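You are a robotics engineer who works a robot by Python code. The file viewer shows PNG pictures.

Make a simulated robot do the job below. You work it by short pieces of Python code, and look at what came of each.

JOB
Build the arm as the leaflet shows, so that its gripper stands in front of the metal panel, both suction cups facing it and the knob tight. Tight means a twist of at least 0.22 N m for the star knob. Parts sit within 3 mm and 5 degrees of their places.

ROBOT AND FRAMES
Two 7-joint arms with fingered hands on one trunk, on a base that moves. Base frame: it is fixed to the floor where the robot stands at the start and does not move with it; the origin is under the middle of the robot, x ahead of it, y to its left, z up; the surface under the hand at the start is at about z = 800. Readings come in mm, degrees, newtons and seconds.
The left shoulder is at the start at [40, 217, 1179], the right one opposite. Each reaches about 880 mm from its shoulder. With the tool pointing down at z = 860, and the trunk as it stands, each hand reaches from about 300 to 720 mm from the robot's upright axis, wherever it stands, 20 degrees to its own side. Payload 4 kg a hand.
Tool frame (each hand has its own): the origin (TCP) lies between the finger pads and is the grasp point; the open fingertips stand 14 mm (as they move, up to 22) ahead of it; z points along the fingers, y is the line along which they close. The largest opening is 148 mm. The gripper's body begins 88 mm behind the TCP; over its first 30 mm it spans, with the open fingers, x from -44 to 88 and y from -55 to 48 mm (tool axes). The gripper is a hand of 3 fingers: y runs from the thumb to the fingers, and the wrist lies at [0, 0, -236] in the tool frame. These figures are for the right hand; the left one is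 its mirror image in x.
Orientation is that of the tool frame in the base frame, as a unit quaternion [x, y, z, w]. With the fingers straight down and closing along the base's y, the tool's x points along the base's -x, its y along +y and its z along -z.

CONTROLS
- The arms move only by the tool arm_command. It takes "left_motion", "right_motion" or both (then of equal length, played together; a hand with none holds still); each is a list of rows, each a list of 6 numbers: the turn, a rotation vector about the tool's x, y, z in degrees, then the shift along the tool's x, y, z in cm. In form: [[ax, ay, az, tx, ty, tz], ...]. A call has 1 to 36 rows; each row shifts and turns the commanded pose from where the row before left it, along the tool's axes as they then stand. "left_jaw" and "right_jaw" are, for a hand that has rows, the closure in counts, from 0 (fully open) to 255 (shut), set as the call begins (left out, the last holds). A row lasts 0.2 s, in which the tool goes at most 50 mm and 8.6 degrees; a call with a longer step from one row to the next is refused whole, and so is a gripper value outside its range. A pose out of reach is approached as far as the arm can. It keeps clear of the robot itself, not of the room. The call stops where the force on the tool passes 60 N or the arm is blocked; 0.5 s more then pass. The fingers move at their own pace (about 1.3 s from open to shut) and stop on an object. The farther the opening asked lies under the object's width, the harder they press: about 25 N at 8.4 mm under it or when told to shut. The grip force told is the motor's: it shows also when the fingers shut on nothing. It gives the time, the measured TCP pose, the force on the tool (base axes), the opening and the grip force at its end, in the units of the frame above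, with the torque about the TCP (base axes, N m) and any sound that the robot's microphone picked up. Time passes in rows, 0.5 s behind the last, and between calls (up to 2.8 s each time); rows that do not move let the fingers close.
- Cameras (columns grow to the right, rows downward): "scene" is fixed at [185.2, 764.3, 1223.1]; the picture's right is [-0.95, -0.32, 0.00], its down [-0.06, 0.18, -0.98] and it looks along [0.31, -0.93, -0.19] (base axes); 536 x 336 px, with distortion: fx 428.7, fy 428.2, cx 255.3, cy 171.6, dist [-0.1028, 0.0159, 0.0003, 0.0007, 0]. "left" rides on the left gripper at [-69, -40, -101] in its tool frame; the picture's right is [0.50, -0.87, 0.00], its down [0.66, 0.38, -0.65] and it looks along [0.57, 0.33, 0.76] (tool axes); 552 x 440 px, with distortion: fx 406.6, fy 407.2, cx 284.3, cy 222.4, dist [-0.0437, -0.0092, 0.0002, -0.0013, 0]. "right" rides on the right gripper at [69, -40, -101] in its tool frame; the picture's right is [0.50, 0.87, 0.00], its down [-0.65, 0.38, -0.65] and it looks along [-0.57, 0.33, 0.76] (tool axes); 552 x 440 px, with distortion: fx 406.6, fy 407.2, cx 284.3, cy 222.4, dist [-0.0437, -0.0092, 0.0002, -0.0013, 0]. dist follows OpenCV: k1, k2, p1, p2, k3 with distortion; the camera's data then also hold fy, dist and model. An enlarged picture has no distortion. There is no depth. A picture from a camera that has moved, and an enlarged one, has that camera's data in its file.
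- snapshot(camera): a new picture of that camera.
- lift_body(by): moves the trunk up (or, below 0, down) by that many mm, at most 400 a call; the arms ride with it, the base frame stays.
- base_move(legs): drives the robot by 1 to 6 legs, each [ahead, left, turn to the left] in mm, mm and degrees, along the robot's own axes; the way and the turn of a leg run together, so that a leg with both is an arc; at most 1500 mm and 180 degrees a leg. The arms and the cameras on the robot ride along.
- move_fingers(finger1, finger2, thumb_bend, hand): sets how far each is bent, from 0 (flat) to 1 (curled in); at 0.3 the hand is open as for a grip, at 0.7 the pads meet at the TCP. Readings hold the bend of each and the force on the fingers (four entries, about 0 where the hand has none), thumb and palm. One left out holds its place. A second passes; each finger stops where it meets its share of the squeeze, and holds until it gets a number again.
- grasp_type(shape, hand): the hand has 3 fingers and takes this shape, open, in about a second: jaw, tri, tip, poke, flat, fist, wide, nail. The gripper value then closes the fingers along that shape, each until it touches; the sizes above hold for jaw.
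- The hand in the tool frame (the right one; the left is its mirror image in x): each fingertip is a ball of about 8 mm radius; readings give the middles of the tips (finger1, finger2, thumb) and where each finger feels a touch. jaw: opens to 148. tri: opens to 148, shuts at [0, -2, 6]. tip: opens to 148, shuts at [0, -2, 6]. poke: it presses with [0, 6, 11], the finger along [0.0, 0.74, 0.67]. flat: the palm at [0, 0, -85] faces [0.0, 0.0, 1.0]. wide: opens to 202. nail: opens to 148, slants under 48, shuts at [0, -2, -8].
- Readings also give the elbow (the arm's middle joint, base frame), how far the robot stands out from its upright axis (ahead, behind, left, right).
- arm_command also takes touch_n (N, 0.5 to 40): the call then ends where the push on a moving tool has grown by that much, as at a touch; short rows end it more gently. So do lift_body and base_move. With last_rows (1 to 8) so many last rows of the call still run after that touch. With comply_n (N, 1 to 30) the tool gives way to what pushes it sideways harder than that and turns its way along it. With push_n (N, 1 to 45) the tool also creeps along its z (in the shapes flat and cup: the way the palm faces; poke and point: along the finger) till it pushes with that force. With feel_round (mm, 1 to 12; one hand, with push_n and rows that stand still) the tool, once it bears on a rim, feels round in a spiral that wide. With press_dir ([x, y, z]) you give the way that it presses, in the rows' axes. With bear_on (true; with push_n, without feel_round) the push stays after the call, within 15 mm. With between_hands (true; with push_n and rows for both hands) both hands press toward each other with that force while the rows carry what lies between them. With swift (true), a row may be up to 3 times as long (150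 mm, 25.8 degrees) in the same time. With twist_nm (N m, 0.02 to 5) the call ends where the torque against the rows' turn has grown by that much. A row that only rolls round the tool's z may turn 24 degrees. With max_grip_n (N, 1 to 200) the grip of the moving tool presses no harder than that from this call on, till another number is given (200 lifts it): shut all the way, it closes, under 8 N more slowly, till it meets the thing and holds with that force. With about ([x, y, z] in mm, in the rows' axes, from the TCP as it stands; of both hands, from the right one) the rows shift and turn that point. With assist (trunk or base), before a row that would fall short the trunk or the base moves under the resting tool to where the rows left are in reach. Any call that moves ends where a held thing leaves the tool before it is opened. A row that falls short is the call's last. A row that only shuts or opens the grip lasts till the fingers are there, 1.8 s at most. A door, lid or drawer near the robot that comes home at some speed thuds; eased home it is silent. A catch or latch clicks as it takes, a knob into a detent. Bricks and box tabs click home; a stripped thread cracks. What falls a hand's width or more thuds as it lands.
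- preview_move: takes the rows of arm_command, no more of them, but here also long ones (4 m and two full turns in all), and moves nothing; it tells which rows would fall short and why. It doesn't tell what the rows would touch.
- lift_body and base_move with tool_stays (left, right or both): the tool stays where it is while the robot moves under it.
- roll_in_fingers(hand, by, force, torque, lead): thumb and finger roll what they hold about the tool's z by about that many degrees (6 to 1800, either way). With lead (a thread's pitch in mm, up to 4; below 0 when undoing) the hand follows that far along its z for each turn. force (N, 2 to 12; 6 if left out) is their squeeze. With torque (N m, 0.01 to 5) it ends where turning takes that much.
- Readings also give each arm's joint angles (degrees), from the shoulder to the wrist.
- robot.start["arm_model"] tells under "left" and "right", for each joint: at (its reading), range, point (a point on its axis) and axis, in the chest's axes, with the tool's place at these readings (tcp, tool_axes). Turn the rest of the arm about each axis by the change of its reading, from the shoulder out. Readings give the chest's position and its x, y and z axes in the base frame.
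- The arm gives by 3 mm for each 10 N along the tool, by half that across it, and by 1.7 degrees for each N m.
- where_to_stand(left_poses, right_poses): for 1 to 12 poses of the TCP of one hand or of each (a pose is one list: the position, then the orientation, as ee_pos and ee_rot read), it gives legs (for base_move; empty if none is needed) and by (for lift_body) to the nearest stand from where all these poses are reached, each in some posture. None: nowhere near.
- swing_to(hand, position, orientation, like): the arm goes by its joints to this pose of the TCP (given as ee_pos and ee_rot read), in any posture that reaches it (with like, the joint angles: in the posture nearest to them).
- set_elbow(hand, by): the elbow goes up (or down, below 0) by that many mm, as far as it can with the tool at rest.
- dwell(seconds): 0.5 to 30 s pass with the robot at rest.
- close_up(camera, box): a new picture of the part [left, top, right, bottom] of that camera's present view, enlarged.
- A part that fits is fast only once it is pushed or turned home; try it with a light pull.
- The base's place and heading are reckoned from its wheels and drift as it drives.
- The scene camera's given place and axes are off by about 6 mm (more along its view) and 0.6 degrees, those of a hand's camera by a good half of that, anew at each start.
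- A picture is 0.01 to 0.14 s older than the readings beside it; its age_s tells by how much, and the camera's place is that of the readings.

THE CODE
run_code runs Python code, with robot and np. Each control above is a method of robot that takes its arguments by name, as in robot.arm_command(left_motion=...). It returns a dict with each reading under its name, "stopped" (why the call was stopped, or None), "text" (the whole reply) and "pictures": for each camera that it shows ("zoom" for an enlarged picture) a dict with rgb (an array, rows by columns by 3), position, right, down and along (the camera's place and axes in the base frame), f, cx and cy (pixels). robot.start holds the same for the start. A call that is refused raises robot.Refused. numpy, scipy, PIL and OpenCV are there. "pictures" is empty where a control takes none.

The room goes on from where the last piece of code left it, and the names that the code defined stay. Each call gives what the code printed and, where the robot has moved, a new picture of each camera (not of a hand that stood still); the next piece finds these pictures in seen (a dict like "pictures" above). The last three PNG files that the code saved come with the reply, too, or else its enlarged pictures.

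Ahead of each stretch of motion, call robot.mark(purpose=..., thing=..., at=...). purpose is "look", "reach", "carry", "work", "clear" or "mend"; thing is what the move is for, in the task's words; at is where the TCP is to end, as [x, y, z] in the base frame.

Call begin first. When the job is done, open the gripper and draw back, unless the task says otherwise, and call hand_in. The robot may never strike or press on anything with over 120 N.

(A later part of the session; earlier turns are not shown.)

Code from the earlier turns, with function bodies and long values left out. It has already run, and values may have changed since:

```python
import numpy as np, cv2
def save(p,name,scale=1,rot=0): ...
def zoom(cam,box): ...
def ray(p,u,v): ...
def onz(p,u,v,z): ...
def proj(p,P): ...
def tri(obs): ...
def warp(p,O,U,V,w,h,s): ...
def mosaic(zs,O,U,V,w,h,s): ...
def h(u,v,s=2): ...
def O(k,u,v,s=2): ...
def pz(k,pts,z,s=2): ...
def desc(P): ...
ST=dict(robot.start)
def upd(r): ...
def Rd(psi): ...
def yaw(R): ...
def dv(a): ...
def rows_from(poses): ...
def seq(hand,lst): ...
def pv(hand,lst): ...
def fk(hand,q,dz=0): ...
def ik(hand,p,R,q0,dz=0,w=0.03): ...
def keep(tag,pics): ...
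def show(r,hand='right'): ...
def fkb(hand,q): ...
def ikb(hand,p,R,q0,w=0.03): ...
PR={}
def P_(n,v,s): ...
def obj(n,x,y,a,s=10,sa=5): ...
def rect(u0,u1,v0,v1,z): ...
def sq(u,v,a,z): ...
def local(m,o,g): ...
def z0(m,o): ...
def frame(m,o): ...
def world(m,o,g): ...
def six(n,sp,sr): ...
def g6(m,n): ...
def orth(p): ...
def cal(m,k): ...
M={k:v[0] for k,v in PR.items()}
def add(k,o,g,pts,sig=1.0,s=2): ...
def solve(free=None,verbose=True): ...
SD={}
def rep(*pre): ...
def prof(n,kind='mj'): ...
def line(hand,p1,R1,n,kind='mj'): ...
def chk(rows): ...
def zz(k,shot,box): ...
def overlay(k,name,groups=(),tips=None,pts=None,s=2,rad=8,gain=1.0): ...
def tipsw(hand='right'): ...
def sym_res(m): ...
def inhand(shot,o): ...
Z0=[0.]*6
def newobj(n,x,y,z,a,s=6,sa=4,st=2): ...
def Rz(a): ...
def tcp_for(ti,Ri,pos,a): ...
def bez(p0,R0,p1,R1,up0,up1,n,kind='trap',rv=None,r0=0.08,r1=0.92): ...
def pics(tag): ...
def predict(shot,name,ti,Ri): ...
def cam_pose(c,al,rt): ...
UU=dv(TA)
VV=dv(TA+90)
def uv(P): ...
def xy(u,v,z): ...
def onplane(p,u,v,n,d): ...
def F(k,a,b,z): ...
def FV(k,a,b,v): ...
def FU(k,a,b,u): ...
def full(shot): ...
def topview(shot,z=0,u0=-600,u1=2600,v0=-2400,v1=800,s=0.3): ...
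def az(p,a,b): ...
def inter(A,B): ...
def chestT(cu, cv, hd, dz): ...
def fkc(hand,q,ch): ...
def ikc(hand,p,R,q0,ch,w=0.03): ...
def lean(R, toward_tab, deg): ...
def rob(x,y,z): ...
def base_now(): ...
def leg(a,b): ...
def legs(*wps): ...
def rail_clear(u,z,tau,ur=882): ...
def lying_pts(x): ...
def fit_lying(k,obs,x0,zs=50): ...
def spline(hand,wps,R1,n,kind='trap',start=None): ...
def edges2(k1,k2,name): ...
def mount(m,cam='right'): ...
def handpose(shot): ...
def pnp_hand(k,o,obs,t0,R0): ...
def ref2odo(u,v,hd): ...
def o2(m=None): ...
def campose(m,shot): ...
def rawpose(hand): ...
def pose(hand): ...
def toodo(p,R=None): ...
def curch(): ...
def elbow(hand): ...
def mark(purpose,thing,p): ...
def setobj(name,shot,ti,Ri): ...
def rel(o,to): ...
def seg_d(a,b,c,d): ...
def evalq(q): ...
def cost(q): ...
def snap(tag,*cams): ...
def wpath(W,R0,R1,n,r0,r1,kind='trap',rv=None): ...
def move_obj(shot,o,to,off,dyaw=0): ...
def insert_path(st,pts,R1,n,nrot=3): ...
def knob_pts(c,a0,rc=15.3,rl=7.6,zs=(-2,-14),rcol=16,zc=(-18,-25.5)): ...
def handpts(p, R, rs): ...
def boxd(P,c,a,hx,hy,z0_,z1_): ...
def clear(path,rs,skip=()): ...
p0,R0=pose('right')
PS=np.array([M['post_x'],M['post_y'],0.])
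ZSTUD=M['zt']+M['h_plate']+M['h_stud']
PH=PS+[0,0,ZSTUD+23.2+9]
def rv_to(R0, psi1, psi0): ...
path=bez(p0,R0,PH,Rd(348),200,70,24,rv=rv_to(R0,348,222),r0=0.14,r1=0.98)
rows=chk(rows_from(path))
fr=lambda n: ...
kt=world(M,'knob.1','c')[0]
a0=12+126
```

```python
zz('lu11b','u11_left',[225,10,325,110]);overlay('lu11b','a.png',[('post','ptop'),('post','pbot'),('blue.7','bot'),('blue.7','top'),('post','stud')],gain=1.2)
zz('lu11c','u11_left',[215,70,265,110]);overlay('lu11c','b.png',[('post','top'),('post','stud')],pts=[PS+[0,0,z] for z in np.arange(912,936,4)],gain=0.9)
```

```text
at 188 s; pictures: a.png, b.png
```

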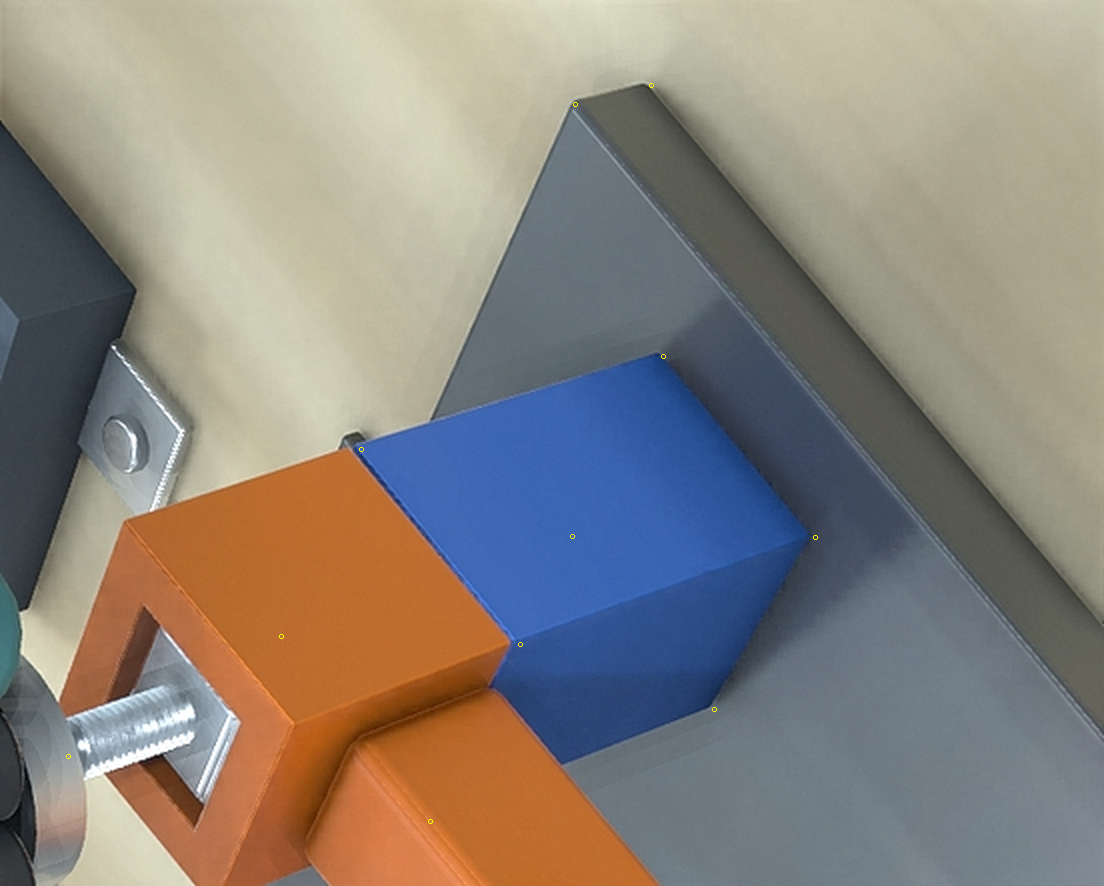

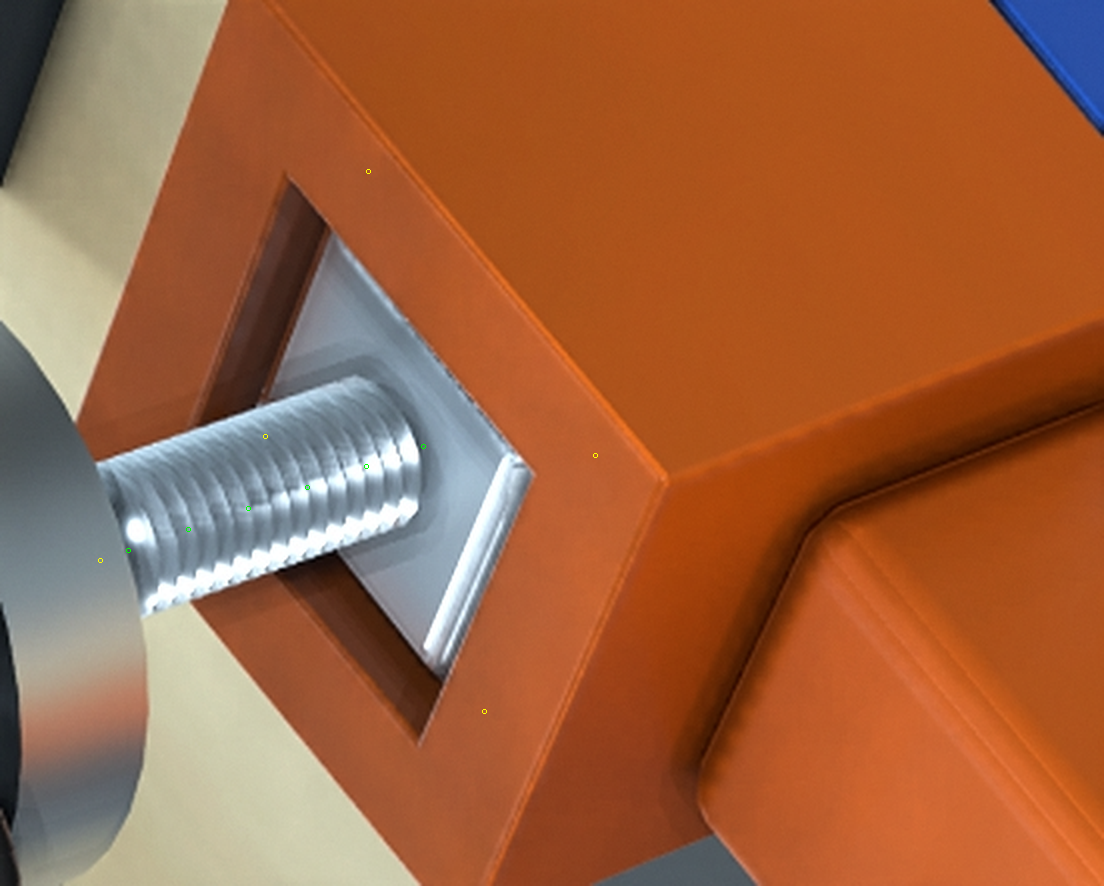

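```python
add('lu11b','post','ptop',[(573,102)],1.0);add('lu11b','post','pbot',[(649,84)],1.0)
add('lu11b','blue.7','bot',[(658,352),(810,537),(713,706)],1.0);add('lu11b','blue.7','top',[(358,446),(515,641)],1.0)
PR['beam.3_x']=(423.2,0.3);PR['beam.3_y']=(17.0,0.3)
for i in range(3): PR['u11_left_p%d'%i]=(0,1.5);PR['u11_right_p%d'%i]=(0,1.5)
solve(free=fr,verbose=False)
rel('beam.3','post');rel('knob.1','post')
kt=world(M,'knob.1','c')[0];print(kt,inhand('u11_right','knob.1')[0],handpose('u11_right')[0])
overlay('lu11c','b.png',[('beam.3','thole'),('post','stud')],pts=[PS+[0,0,z] for z in np.arange(912,936,4)],gain=0.9)
overlay('su11','a.png',[('post','stud'),('beam.3','ttop')],pts=knob_pts(kt,a0),gain=1.4)
```

```text
beam.3 in post [ 0.1 -0.2 60.8] rot [-0.51, 0.69, 90.36]
knob.1 in post [ -2.4  -0.6 128.3] rot [0.0, -0.0, 15.81]
[420.8  17.1 969.7] [-0.4 -0.4 23.7] [421.1  17.5 967.9]
at 188 s; pictures: b.png, a.png
```

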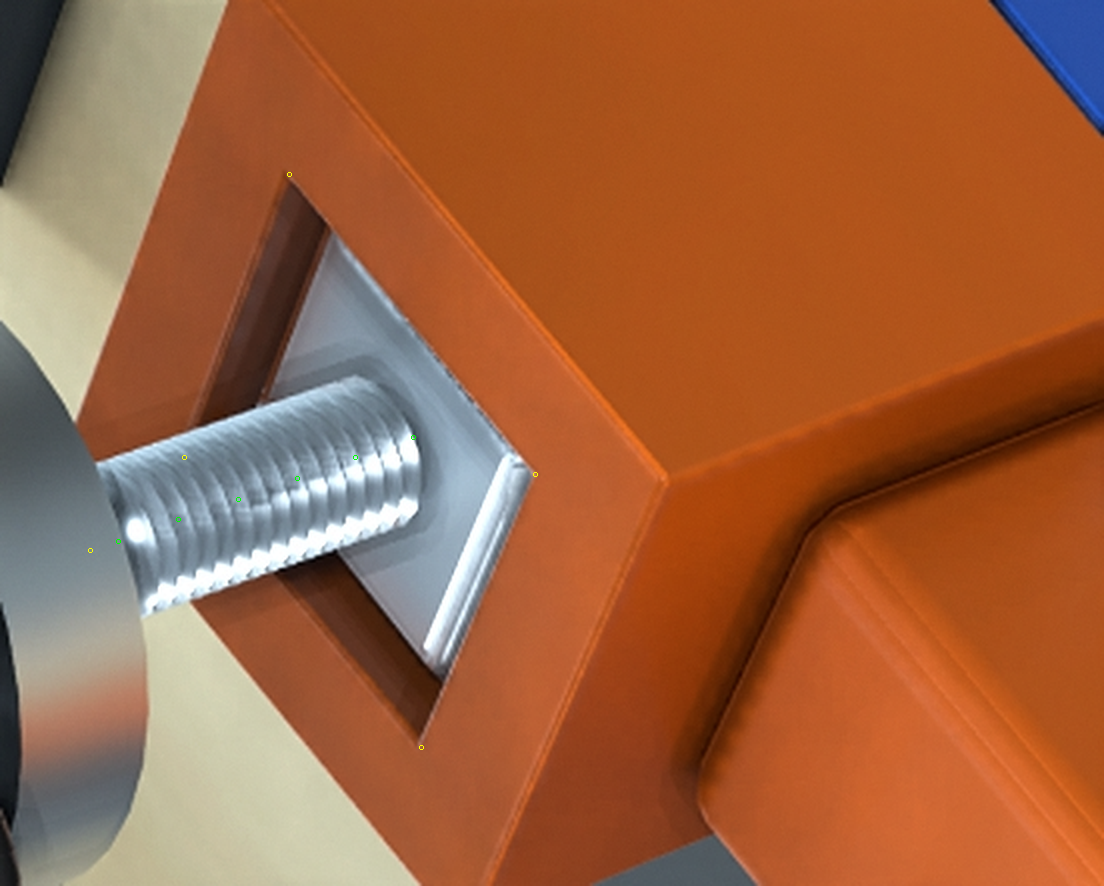

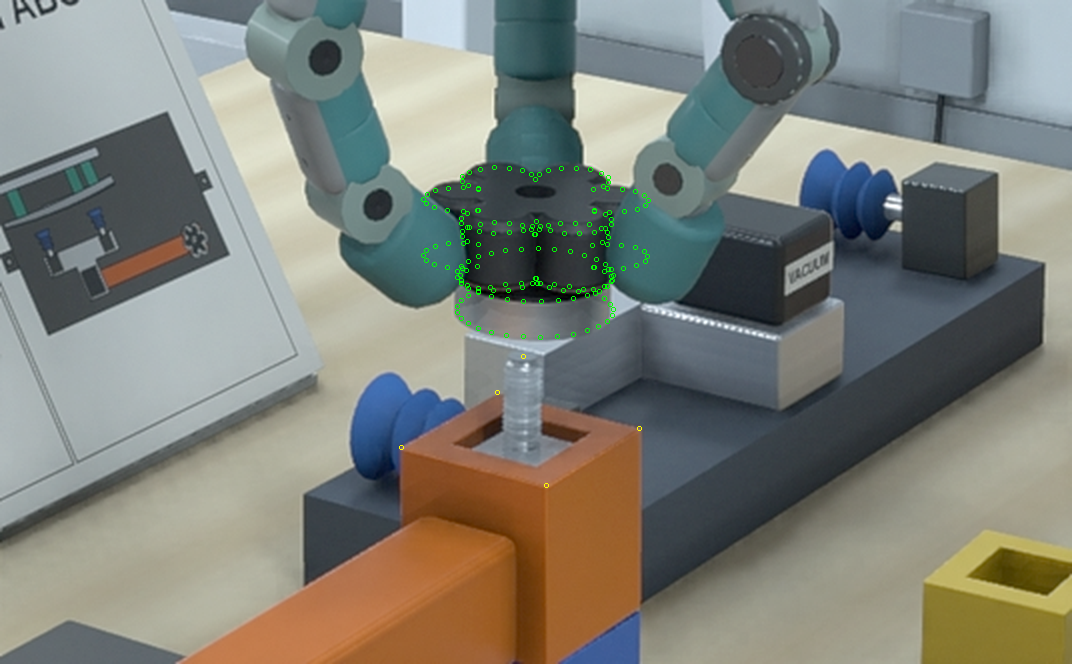

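```python
p0,R0=pose('right')
d=2.15*UU+0.5*VV
pts=[p0+d*0.6+[0,0,-2.5],p0+d+[0,0,-6]]+[p0+d+[0,0,-6-2.0*i] for i in range(1,11)]
path=[(p0,R0)]+[(p,R0) for p in pts]
mark('carry','star knob',p0+d+[0,0,-12])
r=show(robot.arm_command(right_motion=chk(rows_from(path)),touch_n=3))
print(ST['right_bend'],ST.get('right_touch'))
snap('u12','scene','right','left')
zz('su12','u12_scene',[230,205,290,275]);overlay('su12','a.png',[('post','stud'),('beam.3','ttop')],gain=1.4)
zz('lu12','u12_left',[170,45,280,135]);overlay('lu12','b.png',[('post','stud'),('beam.3','ttop')],gain=1.0)
zz('ru12','u12_right',[170,40,390,270]);overlay('ru12','c.png',[('post','stud'),('beam.3','ttop'),('beam.3','thole')],gain=1.5)
```

```text
rows 12 max turn 0.0 max step 3.6
stopped stopped in row 12 (right hand): the force on the tool changed by as much as was asked; the commanded pose now lies on the row's line, as far along as the tool got | t 190.6 | pos [423.1  17.7 944.9] yaw 347.95 zaxis [    7.     -1.9 -1000. ] F [1.3, 2.2, -0.2] T [0.02, 0.06, -0.03]
  gap 33.9 grip 12.2 ff [11.7, 11.1, 0.0, 0.0, 11.7, 0.1] tips [[21.9, 12.2, 6.5], [-19.9, 12.2, 5.9], [-0.9, -24.0, 4.8]] q [95.6, 36.7, -95.6, 120.8, -120.3, 103.8, -98.2]
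   right_touch : [[17.6, 9.3, 5.4], [-15.9, 9.6, 5.6], [-0.3, -20.5, 5.9]]
   right joints allow a turn about the tool's z of : [300.0, -80.0]
   stopped in row 12 (right hand) : the force on the tool changed by as much as was asked; the commanded pose now lies on the row's line, as far along as the tool got
[0.61, 0.62, 0.61] [[17.6, 9.3, 5.4], [-15.9, 9.6, 5.6], [-0.3, -20.5, 5.9]]
at 191 s; pictures: scene, right, a.png, b.png, c.png
```

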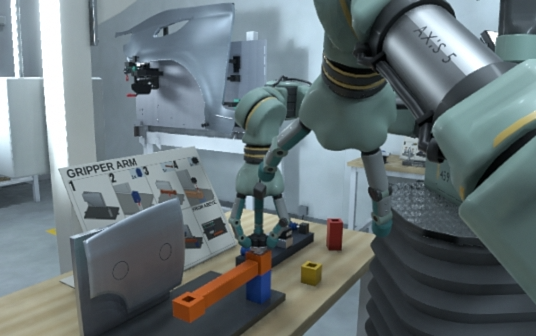

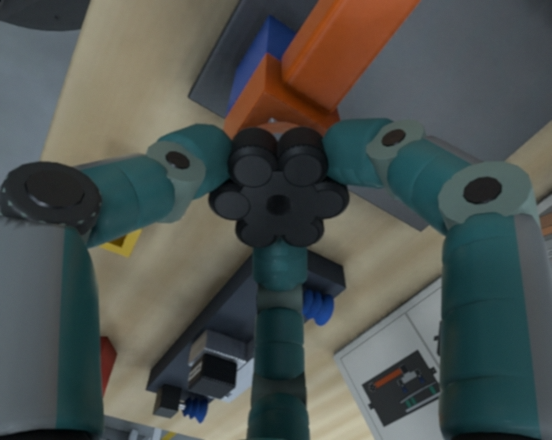

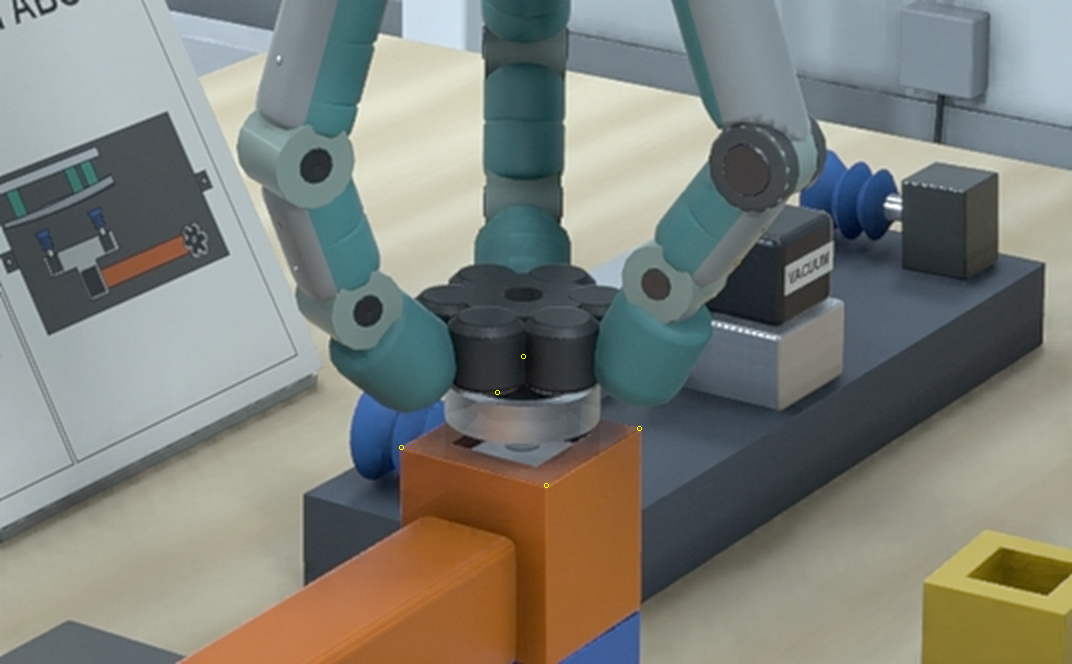

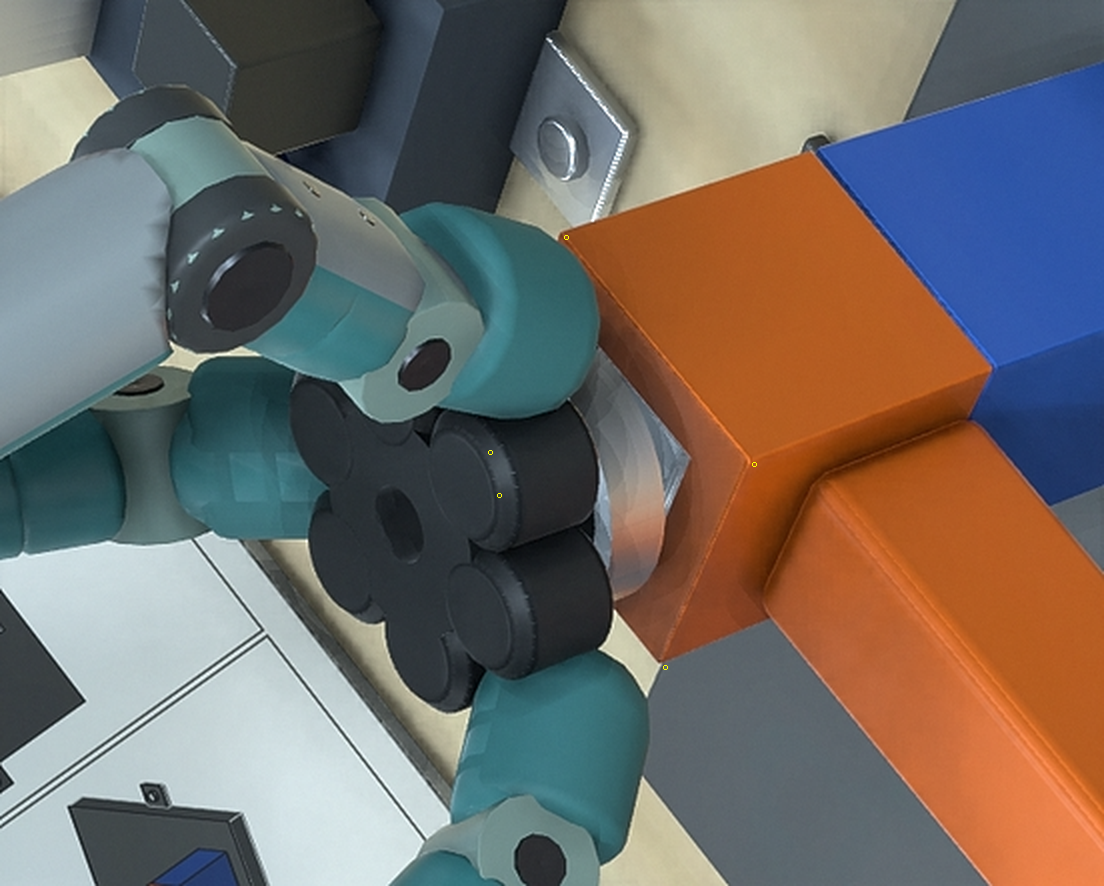

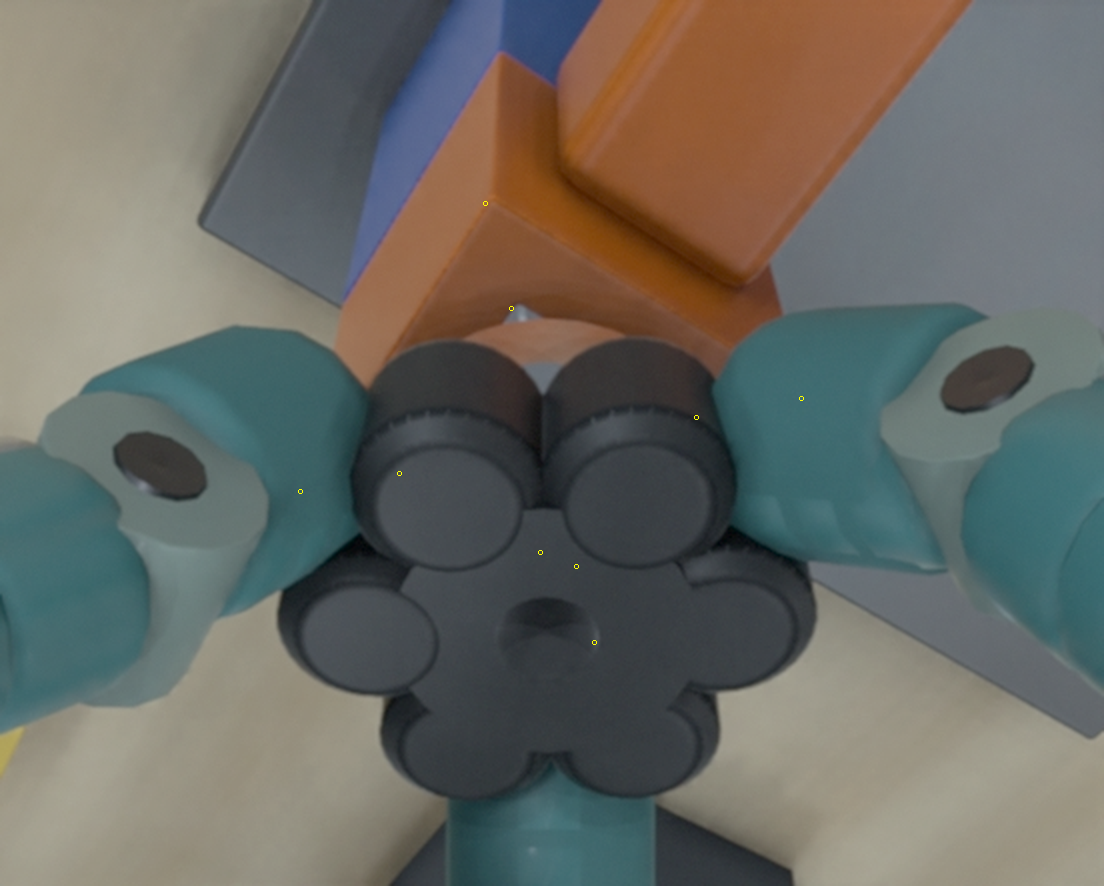

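```python
p0,R0=pose('right')
mark('work','star knob',p0+[0,0,-1])
def turn_rows(tot,step=22,dz=0.0):
    n=int(np.ceil(abs(tot)/step))+1;w=np.ones(n);w[0]=w[-1]=0.5;w/=w.sum()
    return [[0.,0.,float(tot*x),0.,0.,float(dz*x/10)] for x in w]
r=show(robot.arm_command(right_motion=chk(turn_rows(250,18)),push_n=4,twist_nm=0.2))
print(ST['right_bend'],ST.get('right_touch'))
snap('u13','scene')
zz('su13','u13_scene',[230,205,290,275]);overlay('su13','a.png',[('post','stud'),('beam.3','ttop')],gain=1.4)
```

```text
rows 15 max turn 17.9 max step 0.0
stopped None | t 194.1 | pos [424.5  17.8 942.6] yaw 97.88 zaxis [    8.      0.8 -1000. ] F [3.3, 2.8, 3.9] T [0.07, -0.02, 0.06]
  gap 35.1 grip 12.0 ff [11.3, 13.6, 0.0, 0.0, 12.9, 0.0] tips [[20.7, 11.9, 5.4], [-21.1, 12.4, 6.6], [-0.9, -24.0, 4.8]] q [69.3, 32.3, -61.3, 120.8, -159.1, 149.6, 121.4]
   right_touch : [[16.7, 9.4, 5.0], [-17.2, 9.1, 6.1], [0.3, -19.4, 5.1]]
   right joints allow a turn about the tool's z of : [50.0, -330.0]
[0.62, 0.61, 0.61] [[16.7, 9.4, 5.0], [-17.2, 9.1, 6.1], [0.3, -19.4, 5.1]]
at 194 s; pictures: scene, right, a.png
```

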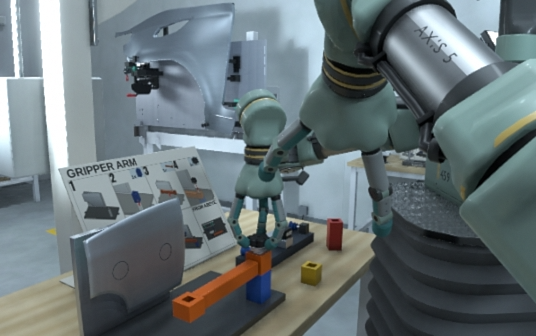

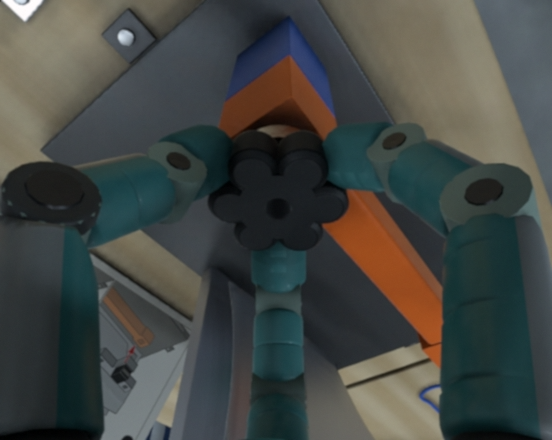

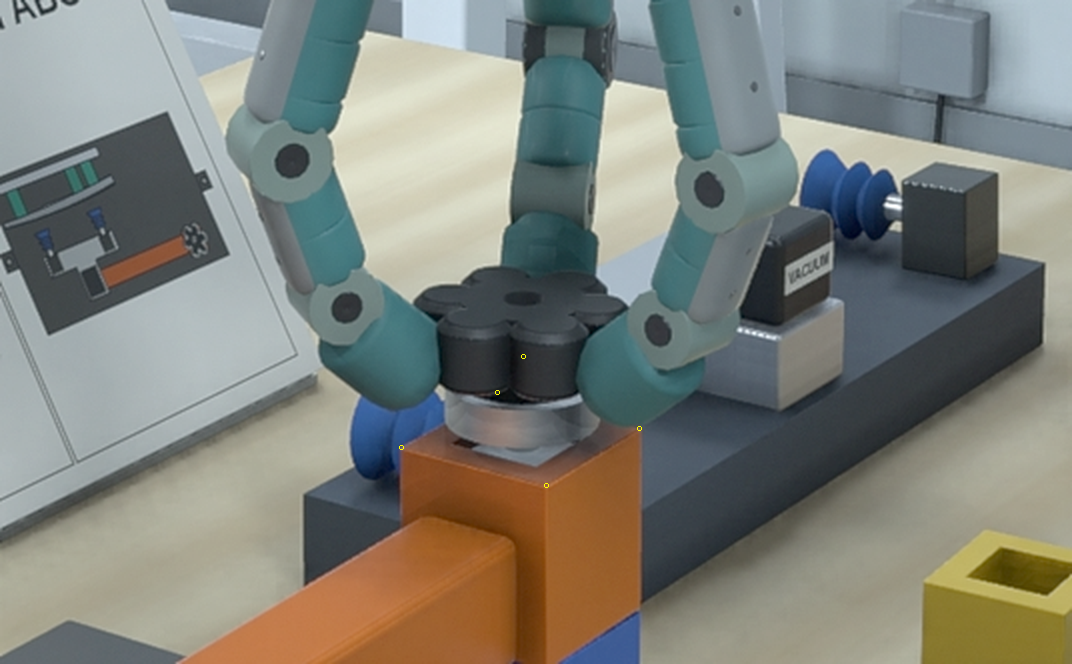

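```python
def knob_gap(tag):
    snap(tag,'scene');k='s'+tag;zz(k,tag+'_scene',[245,232,275,262]);return k
def back(deg,shift=(0,0,0),jaw=140):
    p0,R0=pose('right');rows=[Z0]
    s=R0.inv().apply(np.array(shift,float))/10
    first=[0.,0.,-8.,float(s[0]),float(s[1]),float(s[2])]
    n=int(np.ceil((deg-8-10)/23.5));rows+= [first]+[[0.,0.,-(deg-18)/n,0.,0.,0.]]*n+[[0.,0.,-10.,0.,0.,0.]]
    return show(robot.arm_command(right_motion=chk(rows),right_jaw=jaw))
mark('work','star knob',pose('right')[0])
r=back(300,(0.3,0.3,1.0))
snap('u14','scene','right')
zz('ru14','u14_right',[150,90,400,290]);overlay('ru14','a.png',tips=tipsw(),gain=1.5)
zz('su14','u14_scene',[230,205,290,275]);overlay('su14','b.png',[('post','stud'),('beam.3','ttop')],gain=1.4)
```

```text
rows 15 max turn 23.5 max step 1.1
stopped None | t 198.6 | pos [422.6  17.4 940.9] yaw 38.26 zaxis [    2.     -5.3 -1000. ] F [1.1, -1.2, -0.1] T [0.01, 0.01, 0.02]
  gap 66.6 grip 0.1 ff [0.0, 0.0, 0.0, 0.0, 0.0, 0.0] tips [[34.8, 20.9, 6.4], [-36.3, 20.7, 5.8], [0.3, -41.0, 5.7]] q [105.3, 34.6, -109.9, 120.5, -110.8, 88.6, -142.9]
   right joints allow a turn about the tool's z of : [350.0, -30.0]
at 199 s; pictures: scene, right, a.png, b.png
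```

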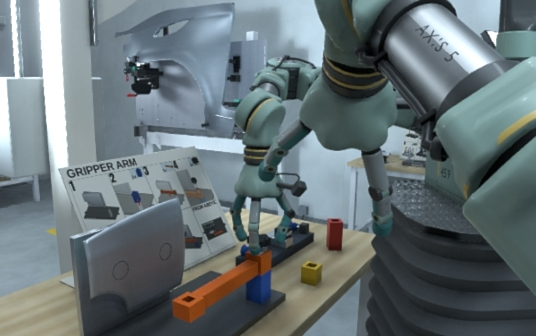

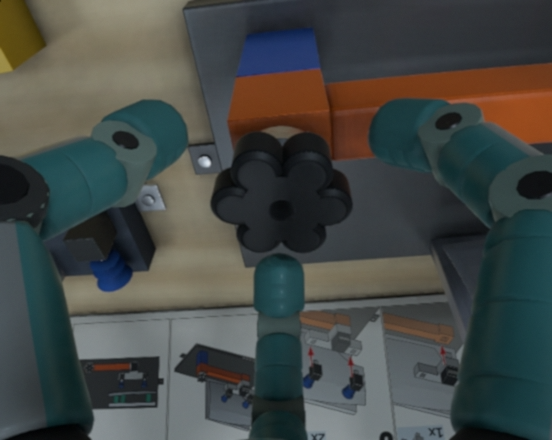

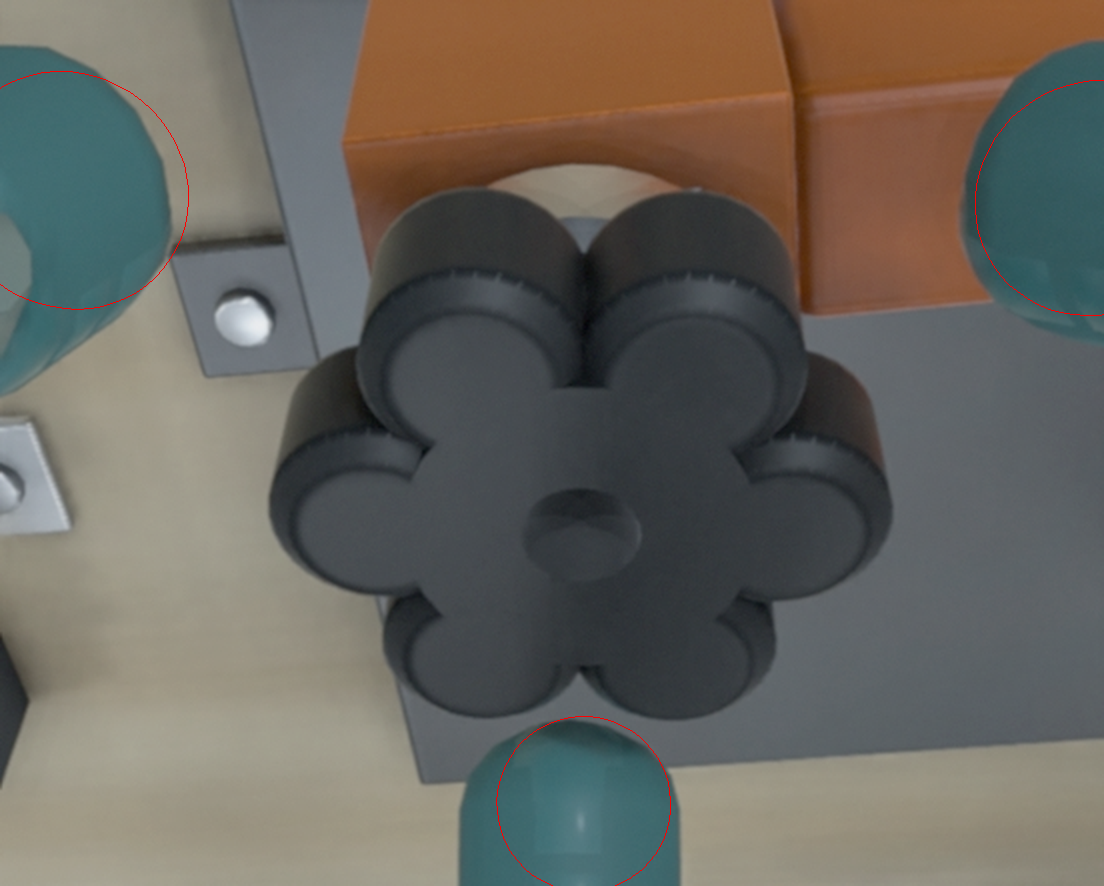

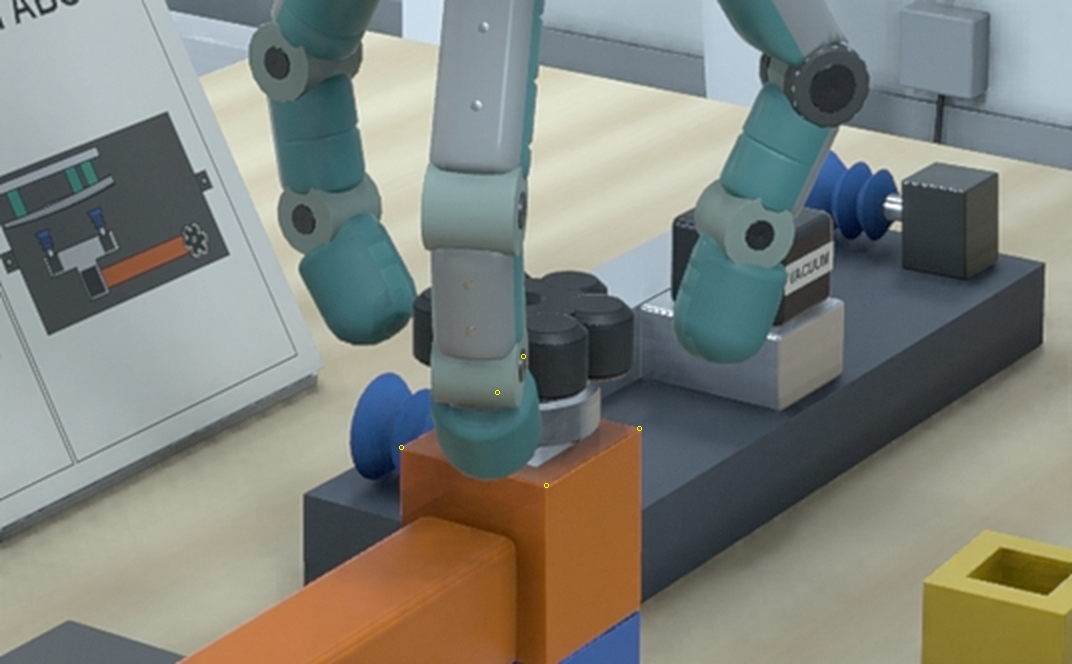

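```python
def fwd(deg,shift=(0,0,0),step=22,tw=0.15,grip=12):
    p0,R0=pose('right');s=R0.inv().apply(np.array(shift,float))/10
    rows=([[0.,0.,0.,float(s[0]),float(s[1]),float(s[2])],Z0,Z0] if np.any(s) else [Z0])+turn_rows(deg,step)
    return show(robot.arm_command(right_motion=chk(rows),right_jaw=255,max_grip_n=grip,twist_nm=tw))
def knobz(tag):
    snap(tag,'scene');k='s'+tag;zz(k,tag+'_scene',[242,228,278,260])
    overlay(k,'a.png',[('beam.3','ttop')],pts=[PS+[0,0,z] for z in np.arange(941,948.1,1)],gain=1.8)
r=fwd(300,(0.8,1.0,1.5))
knobz('u15')
```

```text
rows 18 max turn 21.4 max step 2.0
stopped None | t 202.7 | pos [423.3  19.1 942.1] yaw 97.99 zaxis [    2.4    -3.8 -1000. ] F [-2.2, 2.6, 0.0] T [0.0, -0.04, 0.04]
  gap 40.4 grip 11.9 ff [8.8, 8.6, 0.0, 0.0, 9.3, 0.1] tips [[21.5, 14.5, 5.6], [-20.5, 14.0, 4.6], [-0.2, -26.9, 5.4]] q [76.8, 34.7, -71.9, 120.4, -142.9, 132.1, 135.3]
   right_touch : [[16.9, 11.4, 5.3], [-18.6, 9.0, 5.6], [0.8, -22.1, 4.4]]
   right joints allow a turn about the tool's z of : [50.0, -330.0]
at 203 s; pictures: scene, right, a.png
```

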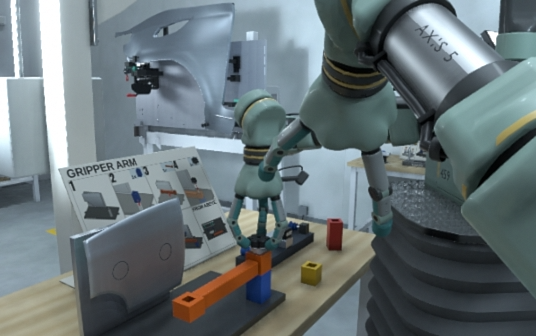

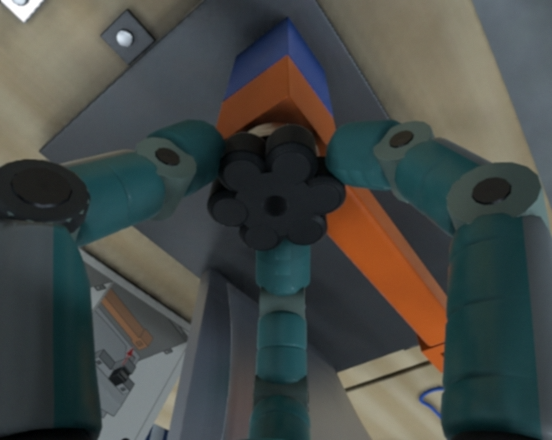

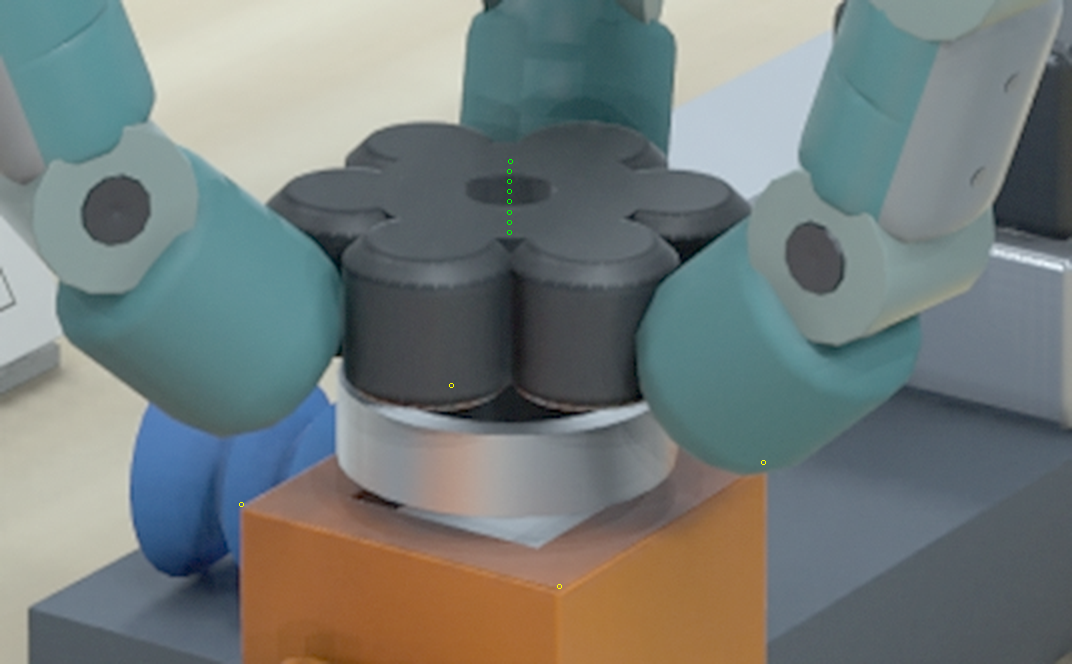

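```python
r=back(310,(-0.2,0.2,-0.3),jaw=152)
r=fwd(305)
knobz('u16')
```

```text
rows 16 max turn 22.5 max step 0.4
stopped None | t 207.2 | pos [423.1  18.7 942.6] yaw 48.41 zaxis [    3.8    -1.3 -1000. ] F [0.2, -0.9, -0.2] T [0.0, -0.02, 0.0]
  gap 60.7 grip 0.0 ff [0.0, 0.0, 0.1, 0.1, 0.0, 0.0] tips [[33.1, 19.2, 6.0], [-33.1, 18.8, 7.1], [0.9, -38.2, 6.3]] q [108.6, 33.6, -113.6, 120.6, -107.7, 84.4, -151.7]
   right joints allow a turn about the tool's z of : [360.0, -20.0]
rows 16 max turn 21.8 max step 0.0
stopped None | t 212.2 | pos [424.5  16.9 942.1] yaw 103.27 zaxis [    2.9    -5.6 -1000. ] F [-1.0, 0.1, -0.7] T [0.0, 0.06, 0.01]
  gap 34.9 grip 8.8 ff [7.7, 7.2, 0.0, 0.0, 6.7, 0.0] tips [[20.7, 12.4, 6.1], [-21.5, 12.1, 5.7], [-0.5, -24.7, 6.3]] q [79.0, 35.4, -74.9, 120.5, -139.5, 128.0, 133.0]
   right_touch : [[16.5, 10.1, 6.2], [-16.7, 10.0, 5.4], [0.9, -19.7, 4.9]]
   right joints allow a turn about the tool's z of : [60.0, -320.0]
at 212 s; pictures: scene, right, a.png
```

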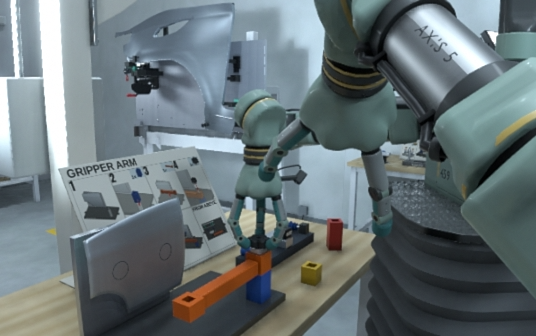

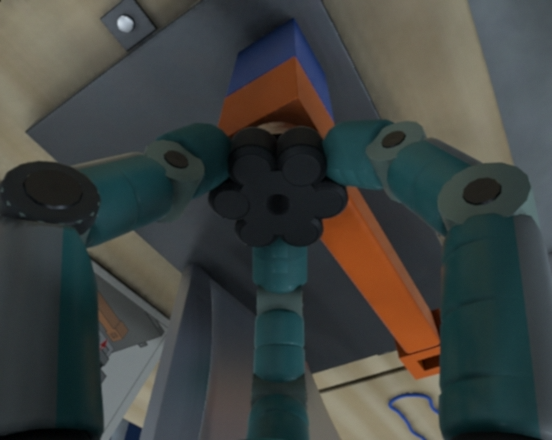

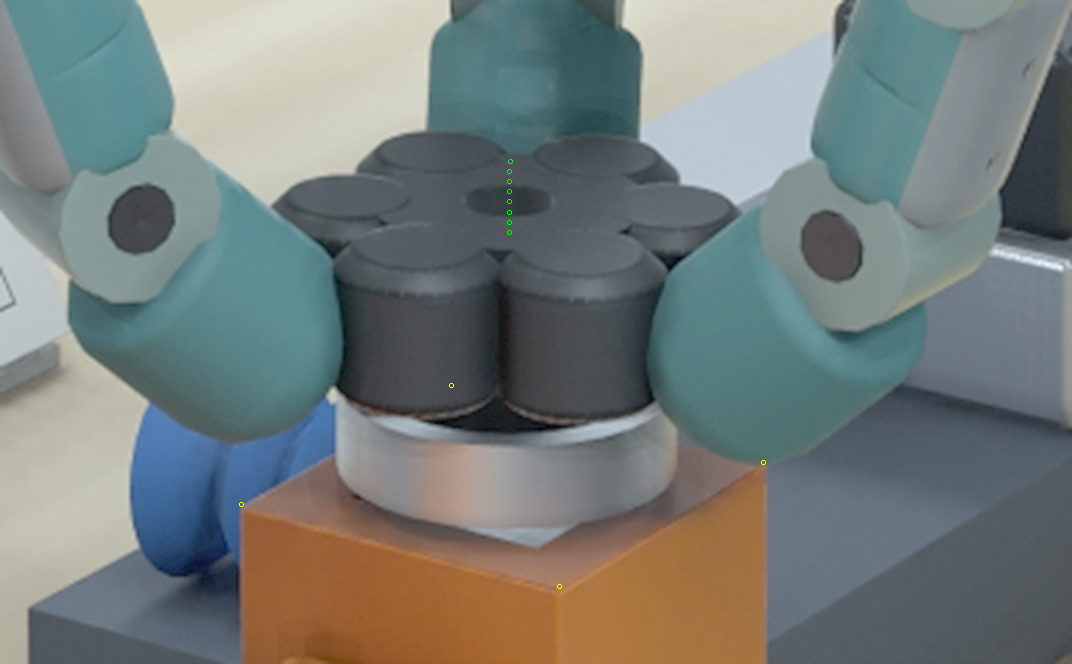

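```python
r=back(300,(0,0,-1.2),jaw=152)
r=fwd(300)
knobz('u17')
```

```text
rows 15 max turn 23.5 max step 1.2
stopped None | t 216.7 | pos [424.6  16.6 942. ] yaw 43.28 zaxis [    4.5     0.4 -1000. ] F [-0.5, 0.4, -0.6] T [0.01, 0.0, 0.03]
  gap 59.0 grip 0.1 ff [0.0, 0.1, 0.1, 0.1, 0.0, 0.1] tips [[33.1, 19.9, 5.9], [-31.9, 19.6, 5.8], [0.1, -37.5, 6.0]] q [108.9, 33.6, -114.2, 120.5, -107.5, 83.8, -146.3]
   right joints allow a turn about the tool's z of : [360.0, -20.0]
rows 16 max turn 21.4 max step 0.0
stopped None | t 221.6 | pos [424.4  18.9 940. ] yaw 103.15 zaxis [    4.9    -5.3 -1000. ] F [0.2, -0.4, 0.3] T [0.05, -0.02, 0.01]
  gap 34.9 grip 8.7 ff [8.5, 7.8, 0.0, 0.0, 6.9, 0.1] tips [[21.3, 12.3, 5.7], [-20.6, 12.2, 6.5], [0.2, -25.2, 5.6]] q [78.0, 35.3, -74.7, 120.4, -140.5, 128.1, 132.8]
   right_touch : [[17.7, 9.6, 6.1], [-16.9, 10.2, 6.2], [1.3, -19.7, 5.2]]
   right joints allow a turn about the tool's z of : [60.0, -320.0]
at 222 s; pictures: scene, a.png
```

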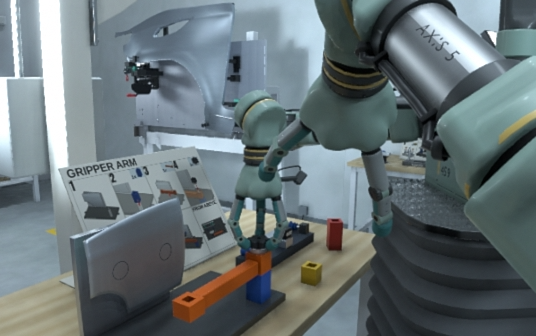

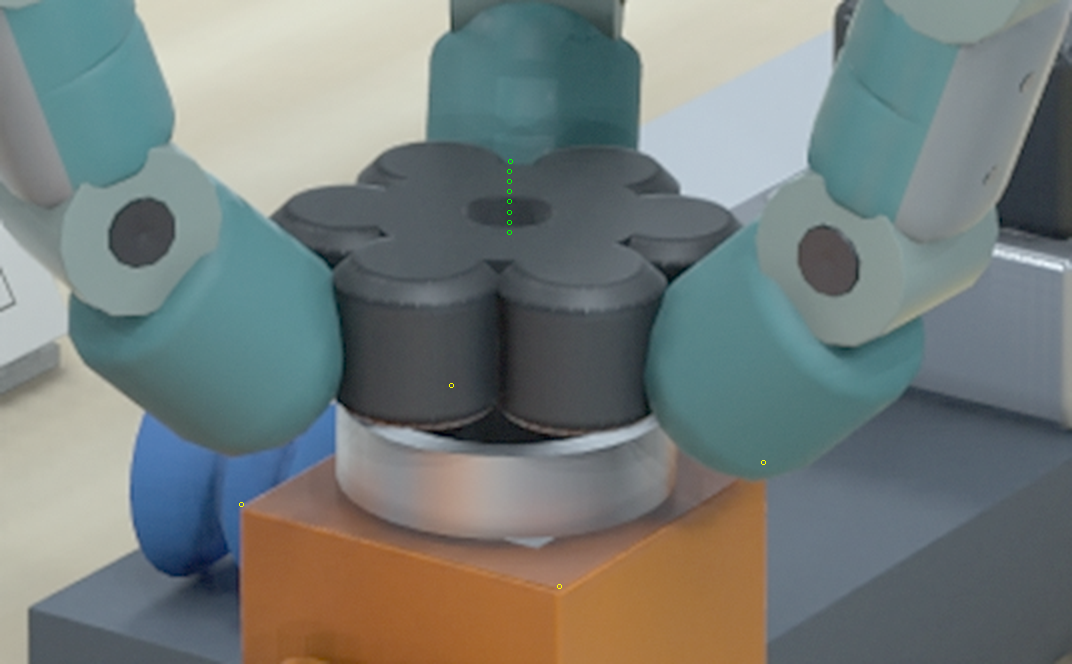

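```python
r=back(300,(0,0,-1.0),jaw=152)
r=fwd(300,step=17,tw=0.13,grip=16)
knobz('u18')
snap('u18','left');zz('lu18','u18_left',[205,50,295,122]);overlay('lu18','b.png',gain=1.1)
```

```text
rows 15 max turn 23.5 max step 1.0
stopped None | t 225.9 | pos [424.8  18.5 940.1] yaw 43.38 zaxis [    1.6    -7.  -1000. ] F [0.1, 0.3, 0.0] T [0.02, 0.02, 0.01]
  gap 59.6 grip 0.1 ff [0.0, 0.0, 0.0, 0.0, 0.0, 0.0] tips [[32.9, 19.0, 6.2], [-33.0, 18.4, 6.2], [-0.9, -37.4, 5.8]] q [108.4, 33.3, -114.8, 120.3, -107.7, 83.3, -146.3]
   right joints allow a turn about the tool's z of : [360.0, -30.0]
rows 20 max turn 16.7 max step 0.0
stopped None | t 231.8 | pos [424.6  18.2 940. ] yaw 103.04 zaxis [    2.6    -3.7 -1000. ] F [0.6, -0.7, 0.1] T [-0.07, 0.0, 0.07]
  gap 31.3 grip 16.1 ff [15.1, 14.4, 0.0, 0.1, 17.4, 0.0] tips [[21.6, 11.8, 6.3], [-21.1, 12.6, 5.0], [0.1, -23.8, 6.1]] q [78.7, 35.5, -75.9, 120.4, -139.3, 126.6, 133.8]
   right_touch : [[16.8, 10.9, 5.9], [-17.0, 8.8, 5.4], [0.6, -19.3, 6.8]]
   right joints allow a turn about the tool's z of : [60.0, -330.0]
at 232 s; pictures: scene, right, a.png, b.png
```

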